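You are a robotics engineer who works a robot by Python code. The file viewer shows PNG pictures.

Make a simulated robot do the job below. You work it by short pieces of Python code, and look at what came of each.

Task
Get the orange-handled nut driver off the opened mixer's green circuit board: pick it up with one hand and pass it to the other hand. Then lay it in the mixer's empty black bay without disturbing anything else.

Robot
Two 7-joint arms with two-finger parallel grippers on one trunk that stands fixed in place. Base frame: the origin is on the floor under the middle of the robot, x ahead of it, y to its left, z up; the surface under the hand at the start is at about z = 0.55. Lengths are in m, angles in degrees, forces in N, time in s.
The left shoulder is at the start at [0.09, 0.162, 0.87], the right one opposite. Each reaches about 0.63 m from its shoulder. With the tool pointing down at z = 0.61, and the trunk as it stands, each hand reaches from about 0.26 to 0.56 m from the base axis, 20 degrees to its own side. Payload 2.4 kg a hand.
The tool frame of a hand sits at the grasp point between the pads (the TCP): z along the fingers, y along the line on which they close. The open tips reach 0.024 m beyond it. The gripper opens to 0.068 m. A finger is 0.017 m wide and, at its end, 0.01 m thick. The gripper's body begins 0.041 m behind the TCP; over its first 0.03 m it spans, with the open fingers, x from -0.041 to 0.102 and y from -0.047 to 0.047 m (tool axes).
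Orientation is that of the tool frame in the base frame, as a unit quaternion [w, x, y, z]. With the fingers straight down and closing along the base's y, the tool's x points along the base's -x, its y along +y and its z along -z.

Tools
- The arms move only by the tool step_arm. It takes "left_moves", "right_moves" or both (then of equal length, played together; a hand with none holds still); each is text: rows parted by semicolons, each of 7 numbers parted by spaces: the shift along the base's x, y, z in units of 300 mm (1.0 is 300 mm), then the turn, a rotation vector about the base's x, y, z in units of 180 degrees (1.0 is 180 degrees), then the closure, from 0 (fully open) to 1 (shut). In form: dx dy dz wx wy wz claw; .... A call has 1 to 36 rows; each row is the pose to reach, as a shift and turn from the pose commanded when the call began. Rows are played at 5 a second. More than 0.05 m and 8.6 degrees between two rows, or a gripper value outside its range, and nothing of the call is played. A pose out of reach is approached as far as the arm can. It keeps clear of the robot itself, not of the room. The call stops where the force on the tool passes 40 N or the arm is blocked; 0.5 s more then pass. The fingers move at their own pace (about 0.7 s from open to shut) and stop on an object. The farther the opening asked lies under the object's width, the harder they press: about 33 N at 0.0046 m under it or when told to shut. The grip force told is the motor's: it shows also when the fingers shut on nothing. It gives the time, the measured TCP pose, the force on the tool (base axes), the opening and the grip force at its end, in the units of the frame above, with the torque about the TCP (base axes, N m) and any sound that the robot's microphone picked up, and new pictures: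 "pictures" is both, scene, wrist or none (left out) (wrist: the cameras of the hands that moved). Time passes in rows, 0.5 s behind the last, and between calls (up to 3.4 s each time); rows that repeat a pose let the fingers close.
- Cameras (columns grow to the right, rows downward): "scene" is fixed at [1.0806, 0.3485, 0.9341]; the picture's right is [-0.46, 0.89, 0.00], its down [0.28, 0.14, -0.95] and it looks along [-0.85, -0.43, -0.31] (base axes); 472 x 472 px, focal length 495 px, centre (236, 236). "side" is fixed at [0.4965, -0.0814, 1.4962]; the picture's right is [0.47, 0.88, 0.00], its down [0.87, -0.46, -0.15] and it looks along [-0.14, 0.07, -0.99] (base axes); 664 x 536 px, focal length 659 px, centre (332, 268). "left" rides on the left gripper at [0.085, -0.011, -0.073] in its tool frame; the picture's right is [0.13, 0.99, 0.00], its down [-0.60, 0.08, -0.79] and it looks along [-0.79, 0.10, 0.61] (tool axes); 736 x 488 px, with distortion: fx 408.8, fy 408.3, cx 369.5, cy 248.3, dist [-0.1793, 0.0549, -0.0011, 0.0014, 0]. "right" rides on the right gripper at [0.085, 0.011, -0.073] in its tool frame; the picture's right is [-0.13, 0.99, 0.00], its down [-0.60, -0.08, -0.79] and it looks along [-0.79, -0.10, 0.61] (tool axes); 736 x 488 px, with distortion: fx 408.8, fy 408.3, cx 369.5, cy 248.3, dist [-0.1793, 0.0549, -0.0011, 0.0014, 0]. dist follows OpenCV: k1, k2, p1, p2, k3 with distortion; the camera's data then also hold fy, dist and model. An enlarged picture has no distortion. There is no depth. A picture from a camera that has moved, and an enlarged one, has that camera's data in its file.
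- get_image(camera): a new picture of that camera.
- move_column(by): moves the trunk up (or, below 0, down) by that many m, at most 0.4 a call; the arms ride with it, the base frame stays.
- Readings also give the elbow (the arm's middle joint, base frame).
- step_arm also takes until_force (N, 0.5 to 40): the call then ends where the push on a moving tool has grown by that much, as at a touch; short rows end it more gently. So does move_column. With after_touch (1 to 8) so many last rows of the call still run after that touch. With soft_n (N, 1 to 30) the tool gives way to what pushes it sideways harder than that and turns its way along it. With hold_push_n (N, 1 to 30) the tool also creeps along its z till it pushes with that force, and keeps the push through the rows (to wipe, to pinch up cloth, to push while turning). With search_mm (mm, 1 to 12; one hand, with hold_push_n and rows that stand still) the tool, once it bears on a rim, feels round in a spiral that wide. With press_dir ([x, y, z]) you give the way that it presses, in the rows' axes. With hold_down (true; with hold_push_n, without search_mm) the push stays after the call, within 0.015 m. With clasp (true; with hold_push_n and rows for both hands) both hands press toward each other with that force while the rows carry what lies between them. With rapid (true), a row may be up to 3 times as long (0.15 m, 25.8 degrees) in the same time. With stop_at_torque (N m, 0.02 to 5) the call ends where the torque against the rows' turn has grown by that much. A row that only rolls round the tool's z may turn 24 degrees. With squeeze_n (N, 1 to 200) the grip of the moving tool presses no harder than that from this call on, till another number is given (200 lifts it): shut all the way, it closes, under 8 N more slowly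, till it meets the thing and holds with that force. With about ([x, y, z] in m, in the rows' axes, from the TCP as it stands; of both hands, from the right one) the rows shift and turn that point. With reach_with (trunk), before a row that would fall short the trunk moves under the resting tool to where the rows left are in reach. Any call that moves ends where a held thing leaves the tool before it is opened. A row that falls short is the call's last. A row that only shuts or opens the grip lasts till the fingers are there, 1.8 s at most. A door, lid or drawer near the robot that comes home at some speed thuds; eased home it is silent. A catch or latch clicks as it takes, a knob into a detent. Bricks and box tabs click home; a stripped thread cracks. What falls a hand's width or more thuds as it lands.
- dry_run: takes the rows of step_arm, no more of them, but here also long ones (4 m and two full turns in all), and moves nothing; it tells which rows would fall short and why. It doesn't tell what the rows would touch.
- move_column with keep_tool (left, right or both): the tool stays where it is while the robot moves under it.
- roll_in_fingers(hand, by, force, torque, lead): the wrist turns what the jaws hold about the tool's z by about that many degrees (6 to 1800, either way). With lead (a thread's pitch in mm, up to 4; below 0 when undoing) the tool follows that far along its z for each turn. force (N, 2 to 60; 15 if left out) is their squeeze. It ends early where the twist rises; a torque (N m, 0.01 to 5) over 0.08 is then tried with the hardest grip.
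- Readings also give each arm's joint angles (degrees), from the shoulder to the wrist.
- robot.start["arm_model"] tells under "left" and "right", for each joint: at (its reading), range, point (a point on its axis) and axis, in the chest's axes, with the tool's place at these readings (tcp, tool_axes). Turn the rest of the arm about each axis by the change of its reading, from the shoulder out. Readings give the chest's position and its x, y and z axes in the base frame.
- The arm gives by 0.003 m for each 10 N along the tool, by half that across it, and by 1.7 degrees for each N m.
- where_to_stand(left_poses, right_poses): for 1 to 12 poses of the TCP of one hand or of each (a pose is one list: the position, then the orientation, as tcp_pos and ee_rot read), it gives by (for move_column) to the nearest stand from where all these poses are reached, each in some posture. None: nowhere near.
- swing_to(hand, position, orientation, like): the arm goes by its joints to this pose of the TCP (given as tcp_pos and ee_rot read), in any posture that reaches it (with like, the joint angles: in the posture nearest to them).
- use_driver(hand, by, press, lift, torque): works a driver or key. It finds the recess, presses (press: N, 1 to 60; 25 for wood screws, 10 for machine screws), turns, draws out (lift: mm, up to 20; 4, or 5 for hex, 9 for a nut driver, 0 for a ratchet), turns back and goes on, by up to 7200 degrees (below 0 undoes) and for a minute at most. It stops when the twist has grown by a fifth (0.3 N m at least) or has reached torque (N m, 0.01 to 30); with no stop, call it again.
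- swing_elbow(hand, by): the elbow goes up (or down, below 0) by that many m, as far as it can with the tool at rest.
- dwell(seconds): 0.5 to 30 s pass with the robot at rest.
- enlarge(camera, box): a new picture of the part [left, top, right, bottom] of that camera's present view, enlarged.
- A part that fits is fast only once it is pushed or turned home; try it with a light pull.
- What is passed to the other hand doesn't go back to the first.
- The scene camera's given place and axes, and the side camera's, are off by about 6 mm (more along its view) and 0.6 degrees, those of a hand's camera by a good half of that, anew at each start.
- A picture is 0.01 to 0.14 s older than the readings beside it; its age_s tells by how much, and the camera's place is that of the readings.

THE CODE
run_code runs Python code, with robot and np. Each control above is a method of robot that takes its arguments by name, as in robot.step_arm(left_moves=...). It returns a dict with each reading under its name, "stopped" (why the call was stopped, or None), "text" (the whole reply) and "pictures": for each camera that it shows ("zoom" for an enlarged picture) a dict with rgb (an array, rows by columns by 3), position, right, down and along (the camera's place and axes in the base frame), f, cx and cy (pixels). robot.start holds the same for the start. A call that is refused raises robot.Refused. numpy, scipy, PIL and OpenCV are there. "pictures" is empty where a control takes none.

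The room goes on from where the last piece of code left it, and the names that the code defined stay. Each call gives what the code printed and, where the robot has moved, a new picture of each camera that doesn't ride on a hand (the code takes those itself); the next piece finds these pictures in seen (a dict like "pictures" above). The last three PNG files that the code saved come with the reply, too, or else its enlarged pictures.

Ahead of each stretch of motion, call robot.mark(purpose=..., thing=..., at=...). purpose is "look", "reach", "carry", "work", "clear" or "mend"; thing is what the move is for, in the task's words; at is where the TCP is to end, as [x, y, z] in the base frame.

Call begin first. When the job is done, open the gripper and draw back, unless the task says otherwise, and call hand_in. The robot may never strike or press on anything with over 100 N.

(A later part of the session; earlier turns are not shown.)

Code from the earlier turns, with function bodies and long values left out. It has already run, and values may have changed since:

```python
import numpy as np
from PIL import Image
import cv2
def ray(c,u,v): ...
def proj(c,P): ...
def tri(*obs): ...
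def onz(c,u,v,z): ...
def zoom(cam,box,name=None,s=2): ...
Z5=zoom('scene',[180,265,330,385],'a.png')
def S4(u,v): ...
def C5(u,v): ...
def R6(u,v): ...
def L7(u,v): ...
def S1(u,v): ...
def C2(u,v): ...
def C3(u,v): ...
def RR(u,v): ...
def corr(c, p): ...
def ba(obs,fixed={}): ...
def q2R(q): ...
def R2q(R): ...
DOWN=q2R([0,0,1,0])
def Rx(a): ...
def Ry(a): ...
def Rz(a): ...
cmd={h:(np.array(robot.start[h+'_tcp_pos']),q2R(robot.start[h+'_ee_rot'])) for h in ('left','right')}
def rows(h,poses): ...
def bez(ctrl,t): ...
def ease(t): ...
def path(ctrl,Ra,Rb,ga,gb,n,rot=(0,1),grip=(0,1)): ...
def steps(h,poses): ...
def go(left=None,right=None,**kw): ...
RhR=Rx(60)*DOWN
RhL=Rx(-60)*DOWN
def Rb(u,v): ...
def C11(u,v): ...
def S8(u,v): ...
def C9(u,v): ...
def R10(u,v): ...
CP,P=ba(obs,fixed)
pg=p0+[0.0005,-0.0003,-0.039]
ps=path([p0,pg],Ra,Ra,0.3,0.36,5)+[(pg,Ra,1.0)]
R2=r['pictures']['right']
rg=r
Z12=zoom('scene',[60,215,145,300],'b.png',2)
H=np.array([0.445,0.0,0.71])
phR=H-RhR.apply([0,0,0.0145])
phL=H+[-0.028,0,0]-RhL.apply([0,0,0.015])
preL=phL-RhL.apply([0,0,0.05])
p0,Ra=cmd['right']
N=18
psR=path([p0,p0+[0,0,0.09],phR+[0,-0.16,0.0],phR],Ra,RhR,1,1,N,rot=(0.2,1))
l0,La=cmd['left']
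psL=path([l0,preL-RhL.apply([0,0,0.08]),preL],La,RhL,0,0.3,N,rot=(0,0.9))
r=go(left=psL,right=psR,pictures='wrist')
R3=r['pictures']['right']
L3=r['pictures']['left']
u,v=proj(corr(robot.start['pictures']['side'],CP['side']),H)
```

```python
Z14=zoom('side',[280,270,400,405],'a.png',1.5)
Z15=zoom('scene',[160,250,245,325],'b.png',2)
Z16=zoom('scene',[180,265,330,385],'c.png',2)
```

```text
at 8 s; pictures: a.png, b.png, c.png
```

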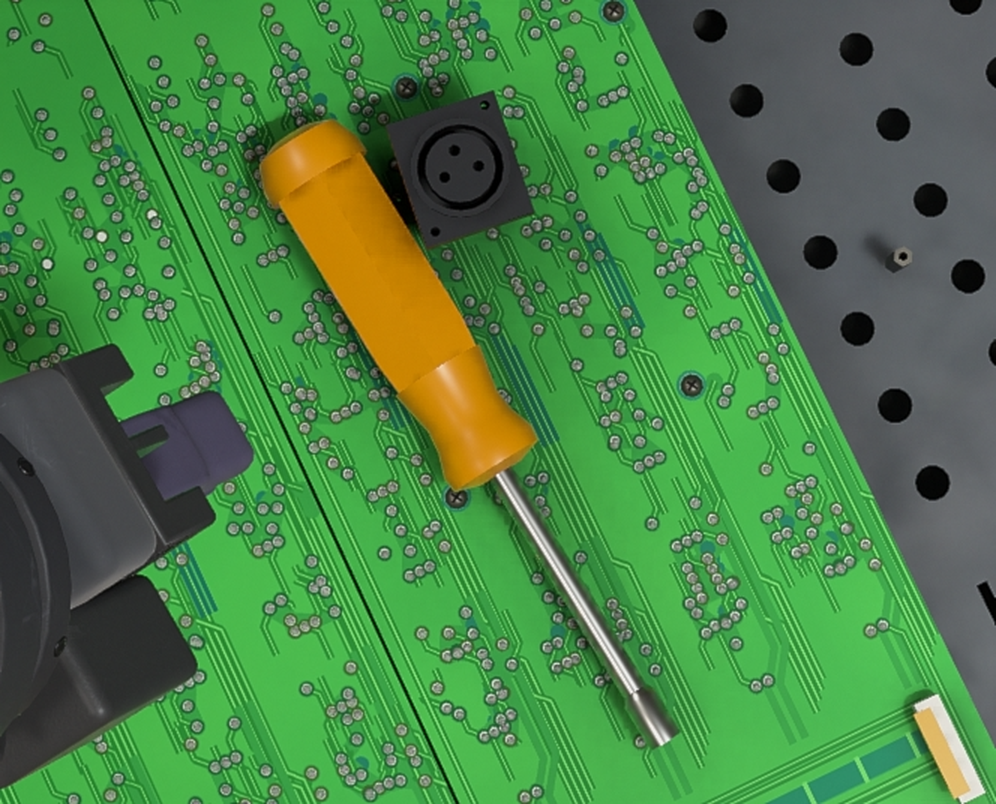

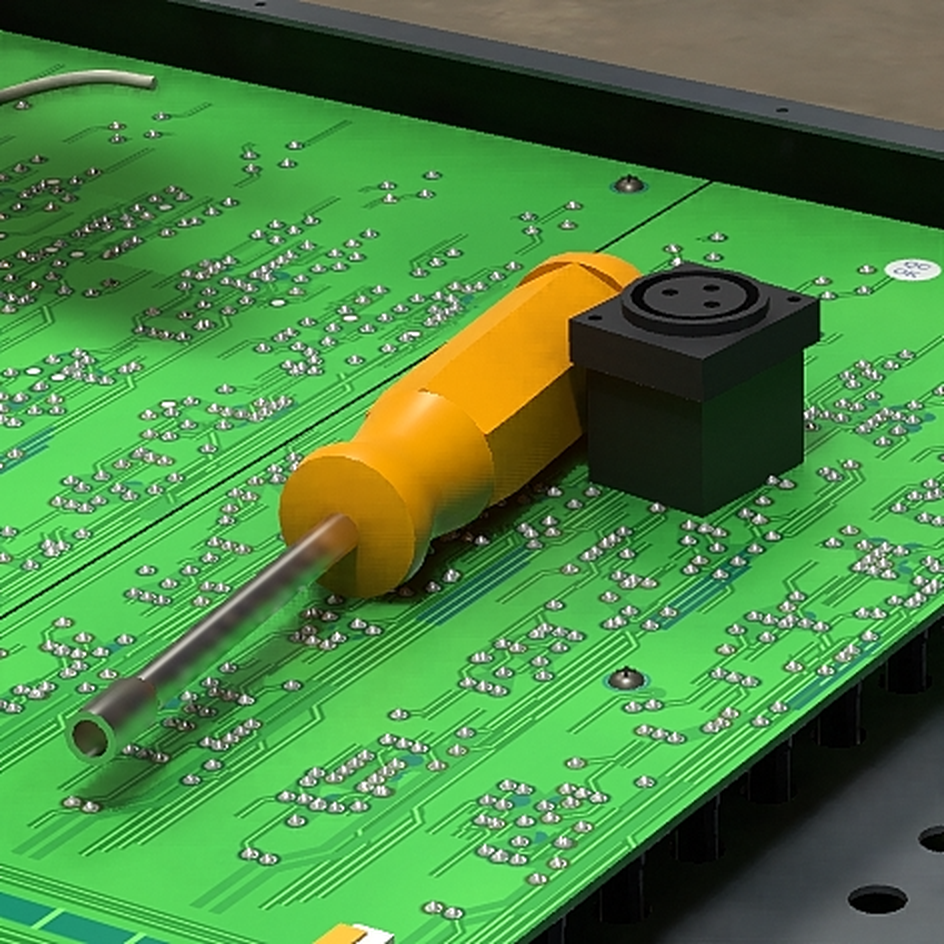

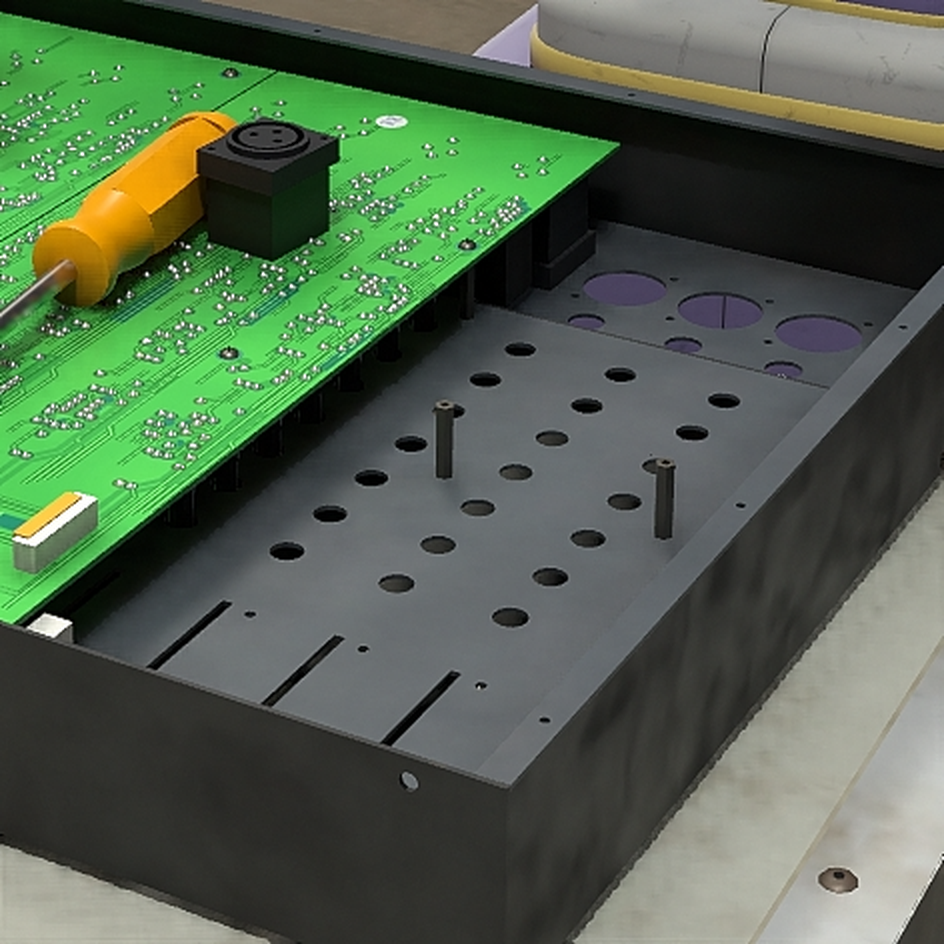

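```python
c14=corr(Z14,CP['side']);c15=corr(Z15,CP['scene']);c16=corr(Z16,CP['scene']);c5=corr(Z5,CP['scene'])
cR3=corr(R3,CP['right']);cL3=corr(L3,CP['left'])
print('tip',tri((c14,666/1.5,740/1.5),(c15,91/2,738/2),(cL3,681/2,232/2)))
print('collar',tri((c14,497/1.5,467/1.5),(c15,342/2,530/2)))
print('top vertex front',tri((c14,437/1.5,368/1.5),(c15,421/2,391/2),(cR3,713/2,113/2)))
za=0.601
pts={'endL':(261,163),'endR':(334,120),'capL':(272,207),'capR':(365,150),'hexL':(376,362),'hexR':(460,318),'hexfL':(398,394),'hexfR':(480,348),'colL':(456,490),'colR':(537,440)}
Q={k:onz(c14,u/1.5,v/1.5,za) for k,(u,v) in pts.items()}
for a in ['end','cap','hex','hexf','col']:
    print(a,(Q[a+'L']+Q[a+'R'])/2,np.linalg.norm(Q[a+'L']-Q[a+'R']))
print('xlr top corners')
for a,b in [((426,250),(569,319)),((533,212),(703,359)),((495,92),(820,297)),((388,126),(687,262))]:
    print(tri((c14,a[0]/1.5,a[1]/1.5),(c15,b[0]/2,b[1]/2)))
A=[onz(c5,u/2,v/2,0.5888) for u,v in [(190,234),(241,255),(311,232)]]
B=[onz(c16,u/2,v/2,0.5888) for u,v in [(208,241),(272,259),(329,229)]]
print(A,B,(B[0]+B[2]-A[0]-A[2])/2)
for X in (A,B): print([np.degrees(np.arctan2(*(X[1]-X[i])[1::-1])) for i in (0,2)])
# depth of the first grip
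c12=corr(Z12,CP['scene'])
tp=np.array(rg['right_tcp_pos']);tR=q2R(rg['right_ee_rot'])
print(proj(c12,tp+tR.apply([-0.0085,0.011,0.024]))*2)
```

```text
tip (array([ 0.5445, -0.0481,  0.6019]), array([0.0006, 0.0017, 0.0019]))
collar (array([ 0.4732, -0.053 ,  0.6   ]), array([0.0002, 0.0002]))
top vertex front (array([ 0.4474, -0.0579,  0.6092]), array([0.0031, 0.0025, 0.005 ]))
end [ 0.3867 -0.0588  0.601 ] 0.019316308047459697
cap [ 0.3964 -0.0584  0.601 ] 0.024833131559876383
hex [ 0.4395 -0.0554  0.601 ] 0.02145486222978311
hexf [ 0.4479 -0.0544  0.601 ] 0.021247054682242233
col [ 0.4726 -0.0527  0.601 ] 0.021429578518566167
xlr top corners
(array([ 0.4233, -0.0446,  0.6158]), array([0.0004, 0.0004]))
(array([ 0.4269, -0.0195,  0.6155]), array([0.0002, 0.0002]))
(array([ 0.3991, -0.0145,  0.6161]), array([0.0002, 0.0002]))
(array([ 0.3948, -0.0395,  0.6157]), array([0., 0.]))
[array([ 0.4191, -0.0491,  0.5888]), array([ 0.4246, -0.0303,  0.5888]), array([ 0.4031, -0.0207,  0.5888])] [array([ 0.4208, -0.0425,  0.5888]), array([ 0.4231, -0.0217,  0.5888]), array([ 0.3991, -0.0173,  0.5888])] [-0.0011  0.005   0.    ]
[np.float64(73.53143170206027), np.float64(-23.893800759008403)]
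[np.float64(83.69572096977862), np.float64(-10.435157092684094)]
[539.2648 648.7371]
at 8 s; pictures: none, as the robot has not moved
```

```python
Rg2=Rz(4.0)*DOWN
pg2=np.array([0.442,-0.055,0.6135])
robot.mark(purpose='mend',thing='orange-handled nut driver',at=[float(x) for x in pg2])
p0,Ra=cmd['right']
pre=pg2+[0,0,0.038]
ps=path([p0,pre+[0,0,0.05],pre],Ra,Rg2,1,0.38,9,rot=(0,0.9),grip=(-0.1,0.6))
print(steps('right',ps))
r=go(right=ps,pictures='wrist');rp=r
R4=r['pictures']['right']
Image.fromarray(R4['rgb']).resize((1472,976),Image.LANCZOS).save('a.png')
Z17=zoom('scene',[160,235,245,320],'b.png',2)
```

```text
(np.float64(0.01602959488171571), np.float64(5.399666724355924))
clock: 10.3
left_tcp_pos: [0.409, 0.1311, 0.7762]
left_ee_rot: [0.0, -0.001, 0.927, -0.374]
left_wrist_force: [0.9, 0.6, 1.0]
left_ft_torque: [-0.02, -0.01, -0.01]
left_finger_gap: 0.054
left_finger_force: 0.1
left_joint angles: [91.8, 62.3, -63.7, 104.2, 119.5, -75.1, 39.6]
left_elbow: [0.2194, 0.362, 0.8453]
right_tcp_pos: [0.4417, -0.0541, 0.6515]
right_ee_rot: [0.0, -0.034, 0.999, -0.001]
right_wrist_force: [0.5, 0.0, -1.0]
right_ft_torque: [-0.02, 0.01, -0.01]
right_finger_gap: 0.0421
right_finger_force: 0.1
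right_joint angles: [97.3, 25.4, -87.8, 89.1, -98.9, 87.9, -120.2]
right_elbow: [0.3169, -0.2396, 0.8337]
right joints allow a turn about the tool's z of: [300.0, -50.0]
trunk travel left (down, up): [-0.087, 0.762]
chest position: [0.0771, 0.0011, 0.8742]
chest axes: [[0.9557, -0.0003, -0.2943], [0.0, 1.0, -0.001], [0.2943, 0.001, 0.9557]]
at 10 s; pictures: scene, side, a.png, b.png
```

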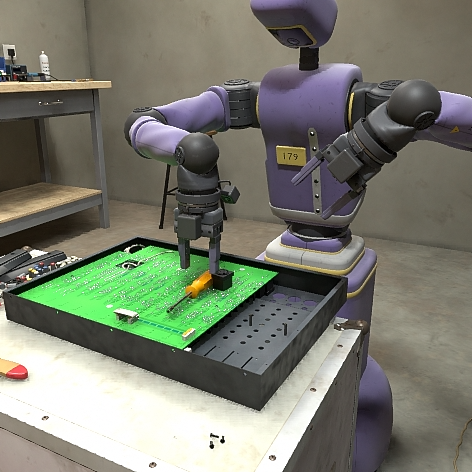

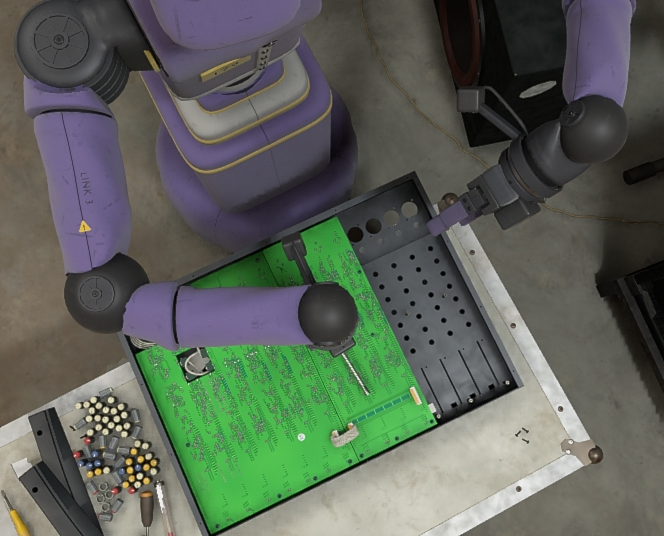

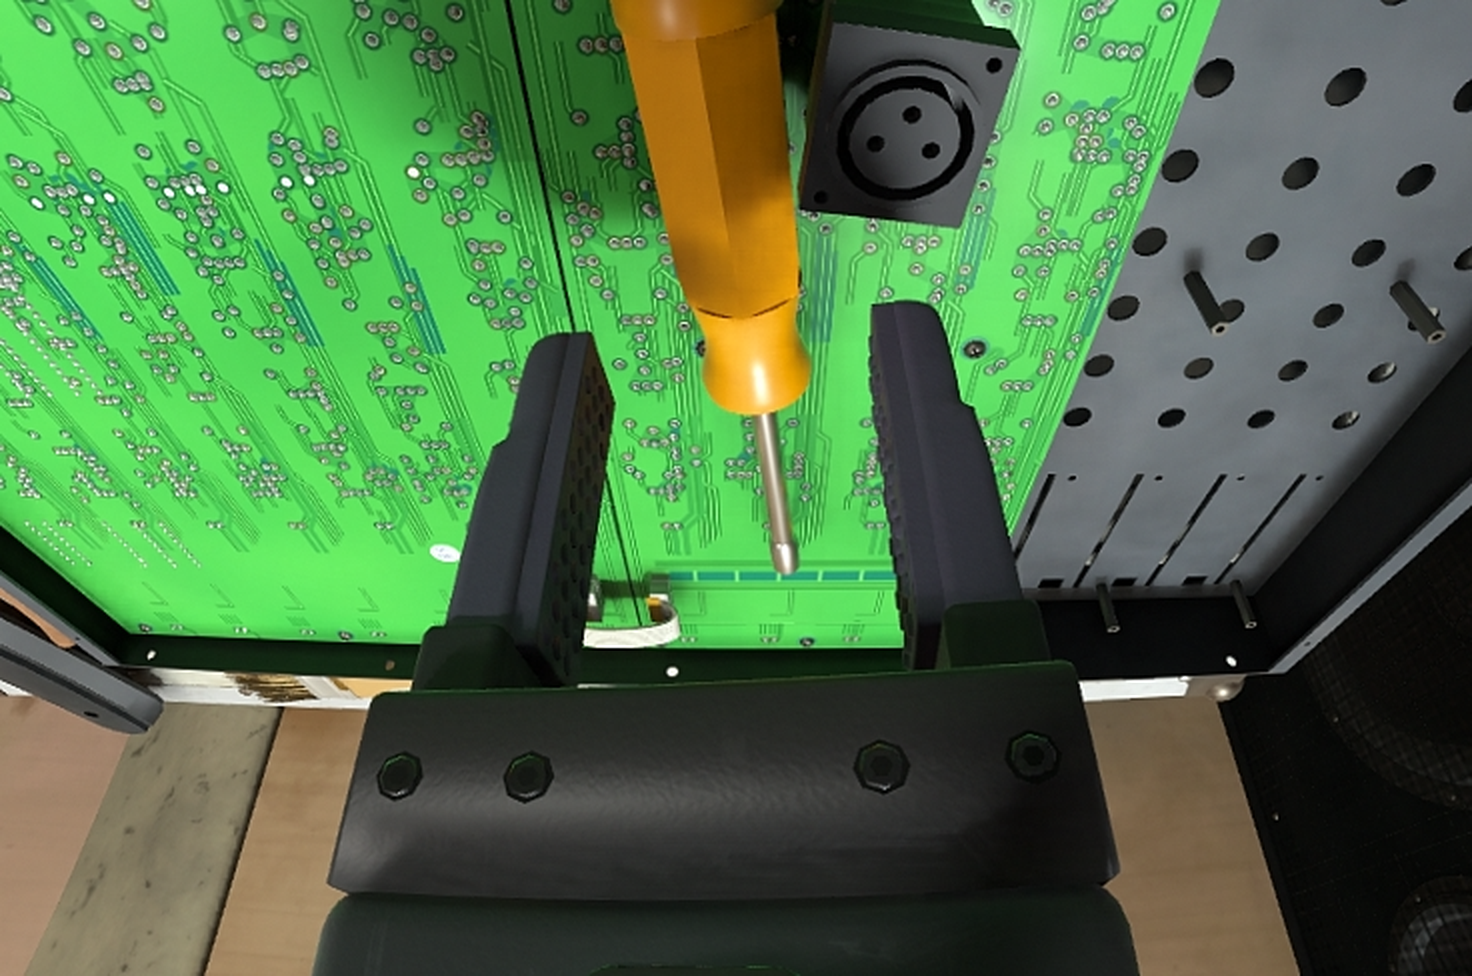

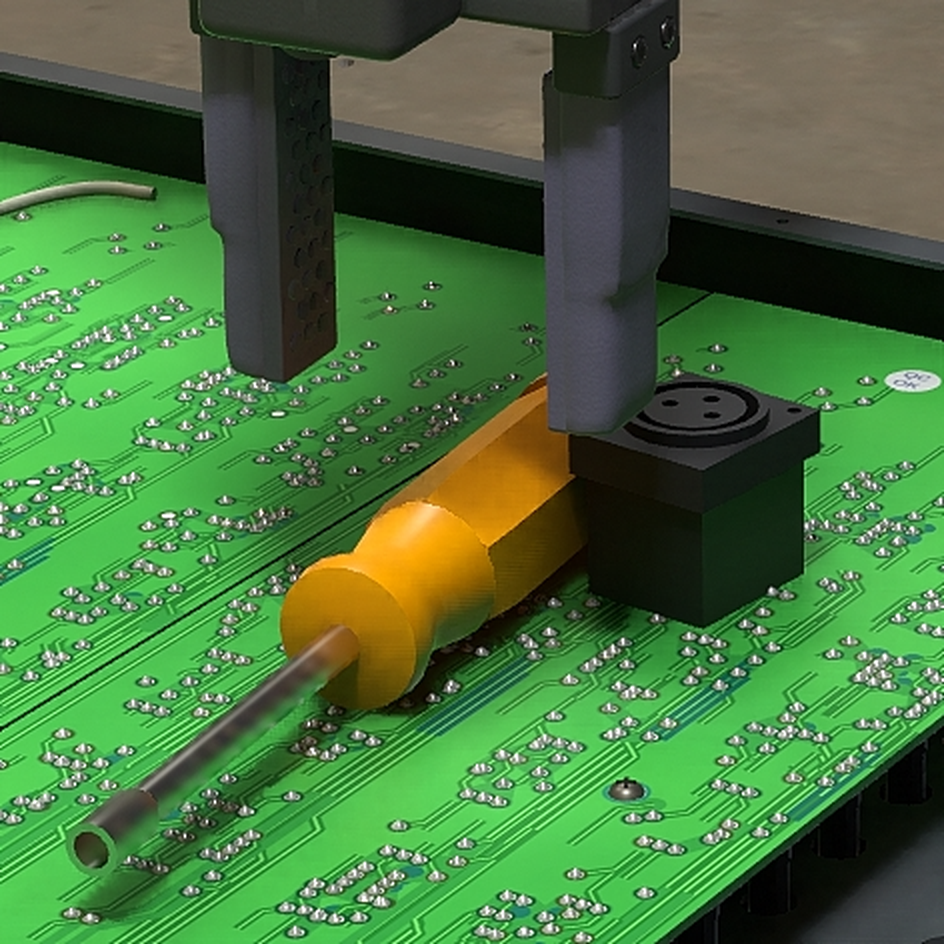

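```python
cR4=corr(R4,CP['right']);c17=corr(Z17,CP['scene'])
tp=np.array(rp['right_tcp_pos']);tR=q2R(rp['right_ee_rot'])
def tool(P): return tR.inv().apply(P-tp)
for nm,X in {'xlr1':tri((cR4,801/2,209/2),(c17,569/2,431/2),(c14,426/1.5,250/1.5)),'xlr2':tri((cR4,961/2,227/2),(c17,703/2,470/2),(c14,533/1.5,212/1.5)),
 'tip':tri((cR4,787/2,566/2),(c17,91/2,849/2)),'topv':tri((cR4,737/2,318/2),(c17,425/2,502/2)),'screwA':tri((cR4,975/2,349/2),(c17,626/2,788/2),(c14,691/1.5,385/1.5)),
 'f1':tri((cR4,615/2,404/2),(c17,282/2,381/2)),'f2':tri((cR4,591/2,333/2),(c17,336/2,346/2)),'post1':tri((cR4,1219/2,327/2),(c5,444/2,404/2),(c14,902/1.5,257/1.5))}.items():
    print(nm,X,tool(X[0]))
for (u,v) in [(682,290),(798,275),(704,375),(809,368)]: print(tool(onz(cR4,u/2,v/2,0.601)))
```

```text
xlr1 (array([ 0.4231, -0.0441,  0.6155]), array([0.0009, 0.0002, 0.0008])) [0.0178 0.0113 0.0359]
xlr2 (array([ 0.4269, -0.0191,  0.6157]), array([0.0008, 0.0001, 0.0006])) [0.0124 0.036  0.0358]
tip (array([ 0.5457, -0.0464,  0.6011]), array([0.0001, 0.0001])) [-0.1043  0.0007  0.0504]
topv (array([ 0.4475, -0.0546,  0.6115]), array([0.0001, 0.0001])) [-0.0057 -0.0008  0.04  ]
screwA (array([ 0.4769, -0.0041,  0.5893]), array([0.0006, 0.0003, 0.0004])) [-0.0385  0.0476  0.0621]
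f1 (array([ 0.4516, -0.0758,  0.628 ]), array([0.0005, 0.0005])) [-0.0085 -0.0222  0.0235]
f2 (array([ 0.4356, -0.0767,  0.6278]), array([0.0003, 0.0003])) [ 0.0076 -0.0221  0.0237]
post1 (array([0.4733, 0.0531, 0.5868]), array([0.0005, 0.0002, 0.0003])) [-0.0389  0.1049  0.0645]
[-0.0064 -0.0113  0.0505]
[-0.0054  0.0106  0.0505]
[-0.0289 -0.0107  0.0505]
[-0.0294  0.0112  0.0505]
at 10 s; pictures: none, as the robot has not moved
```

```python
p0,Ra=cmd['right']
pg2=p0+[0,0,-0.039]
robot.mark(purpose='mend',thing='orange-handled nut driver',at=[float(x) for x in pg2])
ps=[(p0+(pg2-p0)*t,Ra,0.38+0.07*t) for t in np.linspace(0,1,9)[1:]]
r=go(right=ps,until_force=4)
if not r['stopped'] or r['right_tcp_pos'][2]<0.6145:
    p1,R1_=cmd['right']
    r=go(right=[(p1,R1_,1.0)],squeeze_n=16,pictures='wrist');rg2=r
    R5=r['pictures']['right']
    Image.fromarray(R5['rgb']).resize((1472,976),Image.LANCZOS).save('a.png')
Z18=zoom('scene',[160,235,245,320],'b.png',2)
```

```text
clock: 12.7
left_tcp_pos: [0.409, 0.1312, 0.7762]
left_ee_rot: [0.0, -0.001, 0.927, -0.374]
left_wrist_force: [-0.3, 0.2, -0.6]
left_ft_torque: [-0.01, 0.03, 0.02]
left_finger_gap: 0.054
left_finger_force: 0.1
left_joint angles: [91.7, 62.3, -63.7, 104.2, 119.5, -75.1, 39.6]
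left_elbow: [0.2194, 0.362, 0.8453]
right_tcp_pos: [0.4419, -0.0531, 0.6141]
right_ee_rot: [-0.001, -0.034, 0.999, -0.001]
right_wrist_force: [-0.5, -0.4, 0.2]
right_ft_torque: [-0.01, 0.0, -0.02]
right_finger_gap: 0.0387
right_finger_force: 0.1
right_joint angles: [92.9, 24.0, -90.2, 85.7, -102.5, 83.3, -121.5]
right_elbow: [0.3107, -0.2378, 0.8147]
right joints allow a turn about the tool's z of: [310.0, -50.0]
trunk travel left (down, up): [-0.087, 0.762]
chest position: [0.0771, 0.0011, 0.8742]
chest axes: [[0.9557, -0.0003, -0.2943], [0.0, 1.0, -0.0011], [0.2943, 0.001, 0.9557]]
stopped in row 8 (right hand): the force on the tool changed by as much as was asked; the commanded pose now lies on the row's line, as far along as the tool got
clock: 14.6
left_tcp_pos: [0.409, 0.1312, 0.7762]
left_ee_rot: [0.0, -0.001, 0.927, -0.374]
left_wrist_force: [-0.2, -0.5, 0.1]
left_mean force: [0.05, 0.04, 0.09]
left_ft_torque: [-0.01, -0.03, -0.01]
left_finger_gap: 0.054
left_finger_force: 0.1
left_joint angles: [91.8, 62.3, -63.7, 104.3, 119.5, -75.1, 39.6]
left_elbow: [0.2194, 0.362, 0.8453]
right_tcp_pos: [0.4418, -0.0547, 0.6141]
right_ee_rot: [0.0, -0.034, 0.999, -0.001]
right_wrist_force: [0.3, -0.1, 0.3]
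right_mean force: [-0.12, -0.04, -0.05]
right_ft_torque: [0.02, 0.01, -0.02]
right_finger_gap: 0.0225
right_finger_force: 16.0
right_joint angles: [92.9, 24.3, -90.2, 86.1, -102.7, 83.2, -121.3]
right_elbow: [0.3115, -0.2377, 0.8138]
right joints allow a turn about the tool's z of: [310.0, -50.0]
trunk travel left (down, up): [-0.087, 0.762]
chest position: [0.0772, 0.0011, 0.8742]
chest axes: [[0.9557, -0.0003, -0.2943], [0.0, 1.0, -0.001], [0.2943, 0.001, 0.9557]]
at 15 s; pictures: scene, side, a.png, b.png
```

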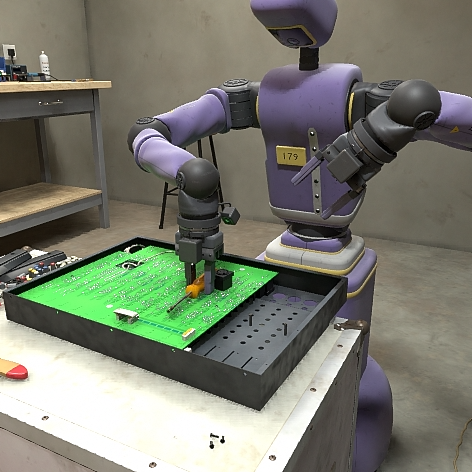

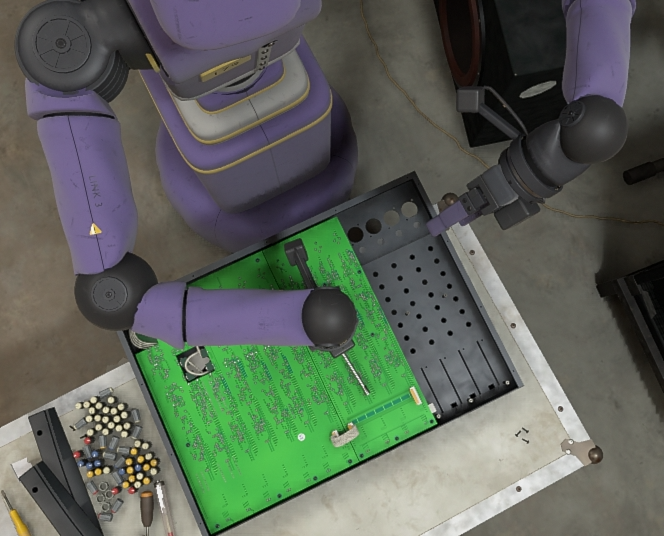

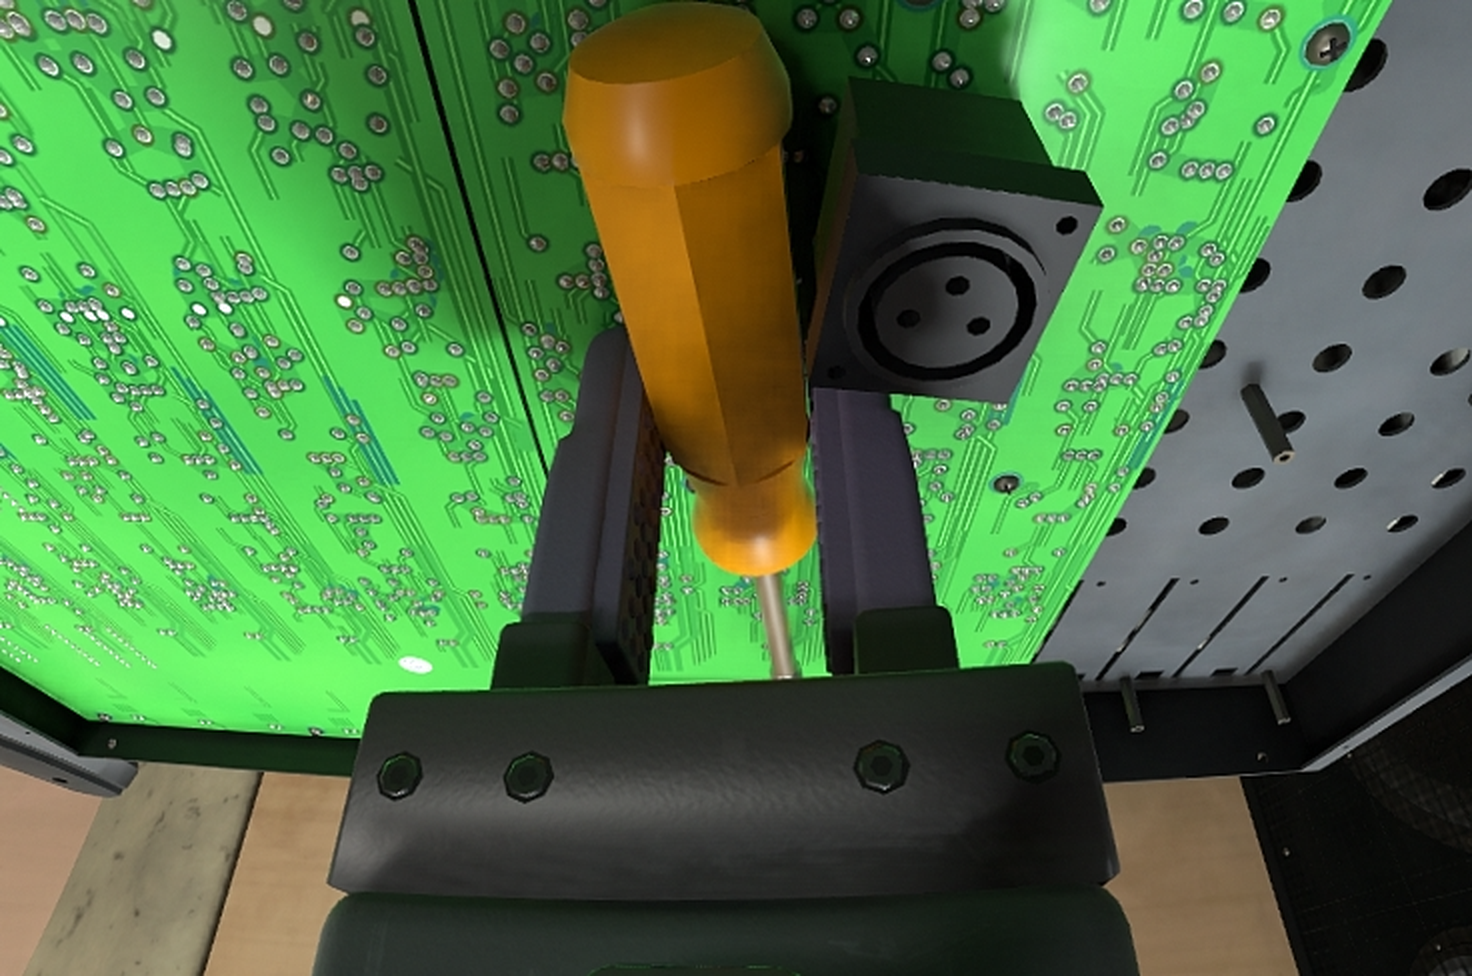

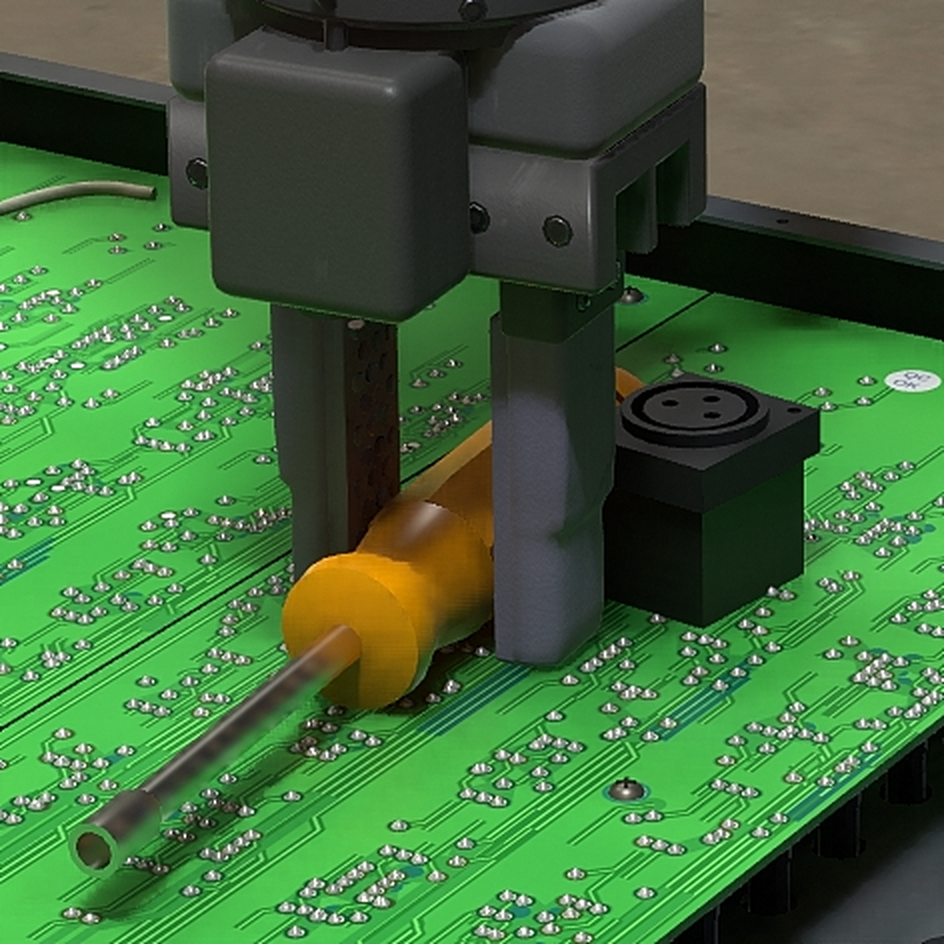

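```python
p0,Ra=cmd['right']
p1=p0+[0,-0.007,0.02]
robot.mark(purpose='mend',thing='orange-handled nut driver',at=[float(x) for x in p1])
ps=path([p0,p0+[0,-0.007,0.005],p1],Ra,Ra,1,1,5)
r=go(right=ps,pictures='wrist')
R6_=r['pictures']['right']
def omask(c):
    h=cv2.cvtColor(c['rgb'],cv2.COLOR_RGB2HSV)
    m=((h[...,0]>8)&(h[...,0]<30)&(h[...,1]>150)&(h[...,2]>50)).astype(np.uint8)
    n,l,s,ce=cv2.connectedComponentsWithStats(m);i=1+np.argmax(s[1:,4]);return s[i],ce[i]
print(omask(R5),omask(R6_))
Image.fromarray(R6_['rgb']).resize((1472,976),Image.LANCZOS).save('a.png')
Z19=zoom('scene',[160,235,245,320],'b.png',2)
```

```text
clock: 15.9
left_tcp_pos: [0.409, 0.1312, 0.7762]
left_ee_rot: [0.0, -0.001, 0.927, -0.374]
left_wrist_force: [-0.5, -0.2, 0.4]
left_ft_torque: [-0.01, -0.02, 0.01]
left_finger_gap: 0.054
left_finger_force: 0.1
left_joint angles: [91.7, 62.3, -63.7, 104.2, 119.5, -75.1, 39.6]
left_elbow: [0.2194, 0.362, 0.8453]
right_tcp_pos: [0.4416, -0.0619, 0.6339]
right_ee_rot: [0.0, -0.034, 0.999, -0.001]
right_wrist_force: [-0.1, 0.4, -1.2]
right_ft_torque: [-0.03, -0.02, 0.0]
right_finger_gap: 0.0225
right_finger_force: 16.2
right_joint angles: [95.1, 26.5, -88.9, 88.7, -100.7, 85.6, -121.4]
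right_elbow: [0.3111, -0.2474, 0.8233]
right joints allow a turn about the tool's z of: [300.0, -50.0]
trunk travel left (down, up): [-0.087, 0.762]
chest position: [0.0772, 0.0011, 0.8742]
chest axes: [[0.9557, -0.0003, -0.2943], [0.0, 1.0, -0.001], [0.2943, 0.001, 0.9557]]
(array([  282,     2,   127,   286, 23185], dtype=int32), array([350.9367, 130.3733])) (array([  282,     1,   127,   288, 23523], dtype=int32), array([351.0708, 128.9188]))
at 16 s; pictures: scene, side, a.png, b.png
```

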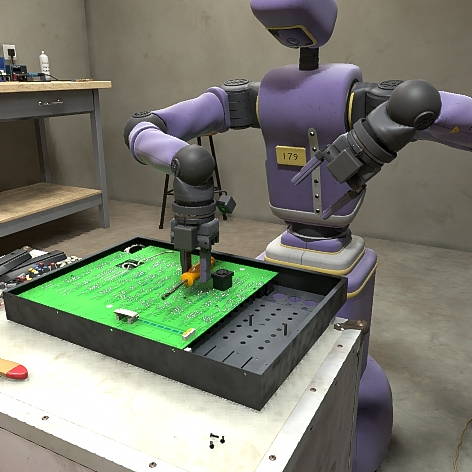

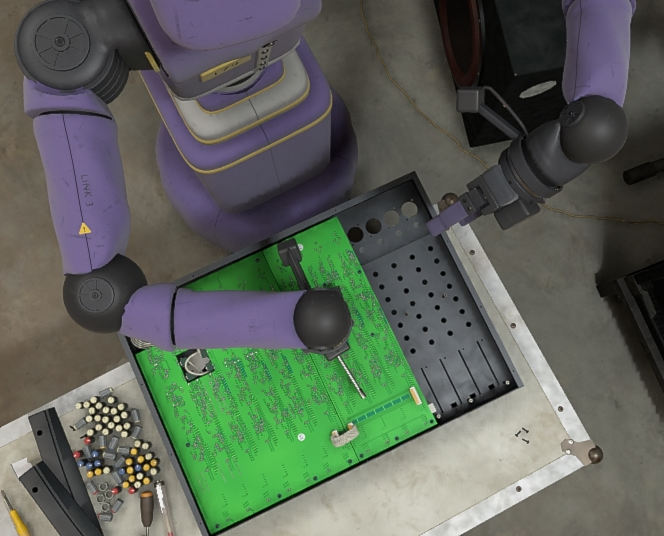

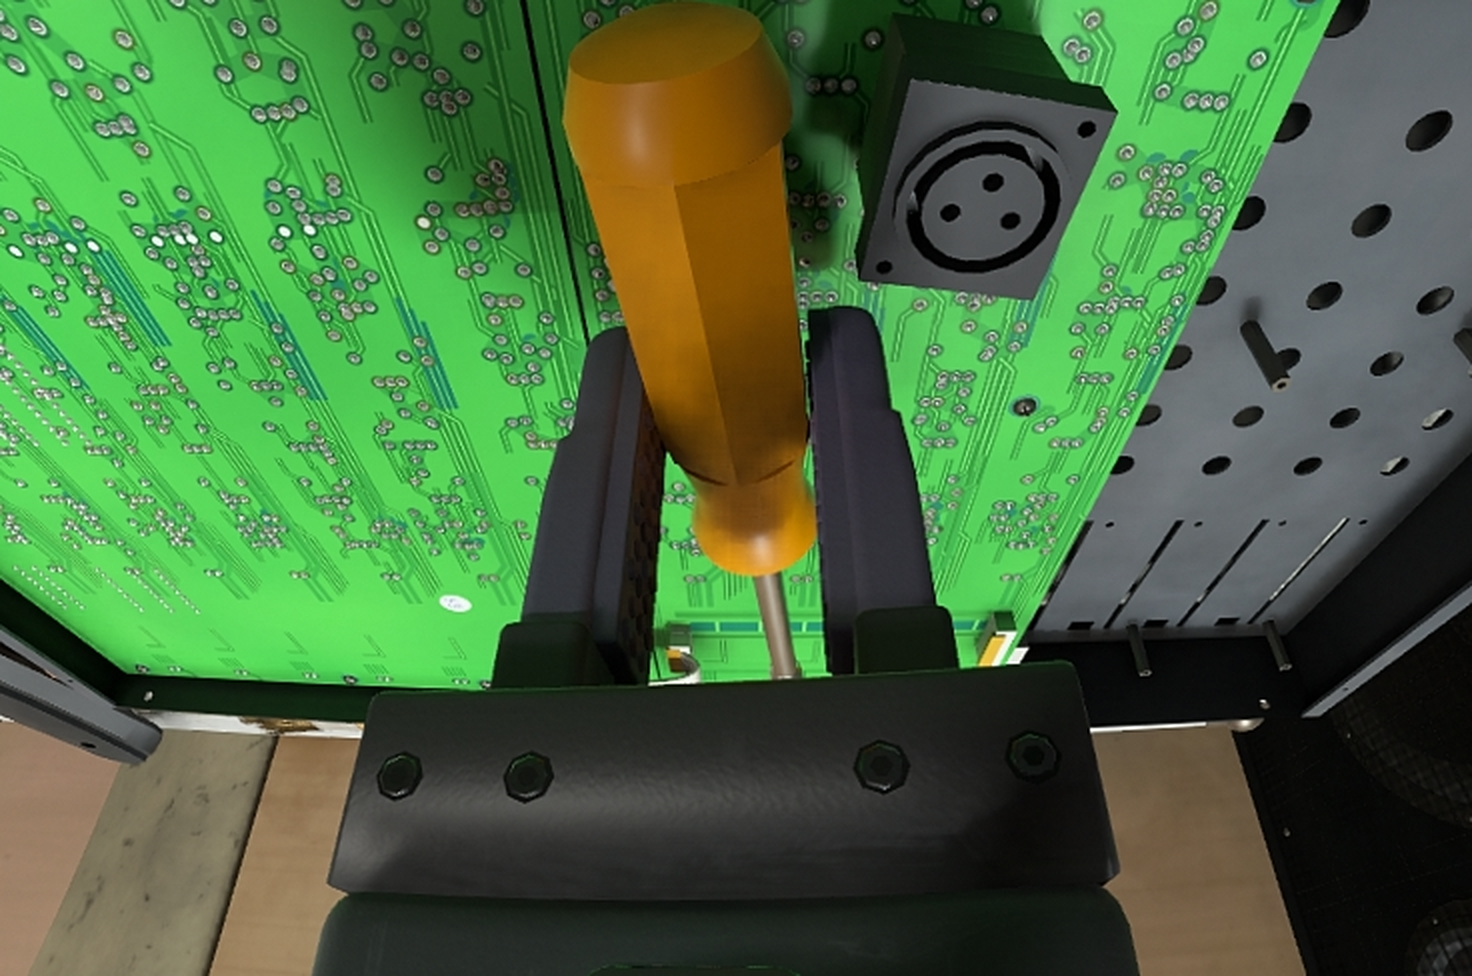

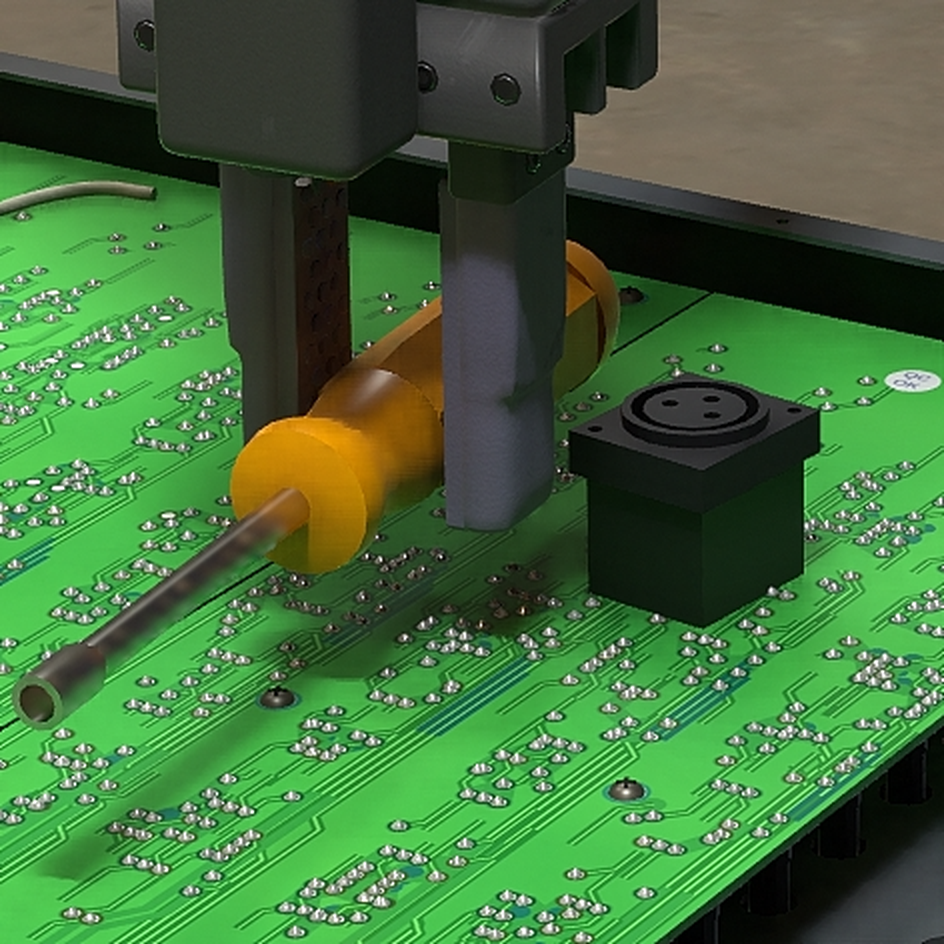

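```python
H=np.array([0.488,0.0,0.675])
phR=H-RhR.apply([0,0,0.013])
phL=H+[-0.029,0,0]-RhL.apply([0,0,0.013])
preL=phL-RhL.apply([0,0,0.045])
p0,Ra=cmd['right']
N=15
psR=path([p0,p0+[0.015,0,0.04],phR],Ra,RhR,1,1,N,rot=(0.05,1))
l0,La=cmd['left']
psL=path([l0,preL-RhL.apply([0,0,0.04]),preL],La,RhL,0.206,0.3,N,rot=(0,0.9))
print(steps('right',psR),steps('left',psL))
d=robot.dry_run(left_moves=rows('left',psL+[(phL,RhL,0.3)]),right_moves=rows('right',psR+[psR[-1]]))['text'];print(d)
if d.startswith('every row'):
    robot.mark(purpose='carry',thing='orange-handled nut driver',at=[float(x) for x in phR])
    r=go(left=psL,right=psR,pictures='wrist');rh=r
    R7=r['pictures']['right'];L7_=r['pictures']['left']
    print(omask(R7))
    Image.fromarray(R7['rgb']).resize((1472,976),Image.LANCZOS).save('a.png')
    Image.fromarray(L7_['rgb']).resize((1472,976),Image.LANCZOS).save('b.png')
    u,v=proj(corr(robot.start['pictures']['side'],CP['side']),H)
    Z20=zoom('side',[int(u-100),int(v-80),int(u+100),int(v+90)],'c.png',1.5)
```

```text
(np.float64(0.008848217674304173), np.float64(6.311956135468241)) (np.float64(0.012100817608558549), np.float64(1.7784440988081003))
every row is in reach
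clock: 19.8
left_tcp_pos: [0.4574, 0.0509, 0.7044]
left_ee_rot: [0.0, 0.001, 0.867, -0.498]
left_wrist_force: [-0.7, -1.1, -0.2]
left_ft_torque: [0.01, 0.03, -0.01]
left_finger_gap: 0.0481
left_finger_force: 0.0
left_joint angles: [77.5, 43.4, -63.7, 86.9, 120.5, -60.1, 24.6]
left_elbow: [0.2605, 0.311, 0.7897]
right_tcp_pos: [0.4874, -0.0127, 0.6804]
right_ee_rot: [0.002, -0.001, 0.866, 0.5]
right_wrist_force: [0.3, 0.2, -0.9]
right_ft_torque: [-0.01, -0.01, -0.02]
right_finger_gap: 0.0225
right_finger_force: 15.9
right_joint angles: [75.6, 29.7, -59.7, 71.2, -65.7, 63.0, -159.4]
right_elbow: [0.2858, -0.2622, 0.7656]
left joints allow a turn about the tool's z of: [200.0, -170.0]
right joints allow a turn about the tool's z of: [360.0, -10.0]
trunk travel left (down, up): [-0.087, 0.762]
chest position: [0.0784, 0.0009, 0.8746]
chest axes: [[0.9556, -0.0001, -0.2947], [0.0, 1.0, -0.0003], [0.2947, 0.0003, 0.9556]]
(array([  285,     0,   124,   288, 20923], dtype=int32), array([349.1101, 130.4246]))
at 20 s; pictures: scene, side, a.png, b.png, c.png
```

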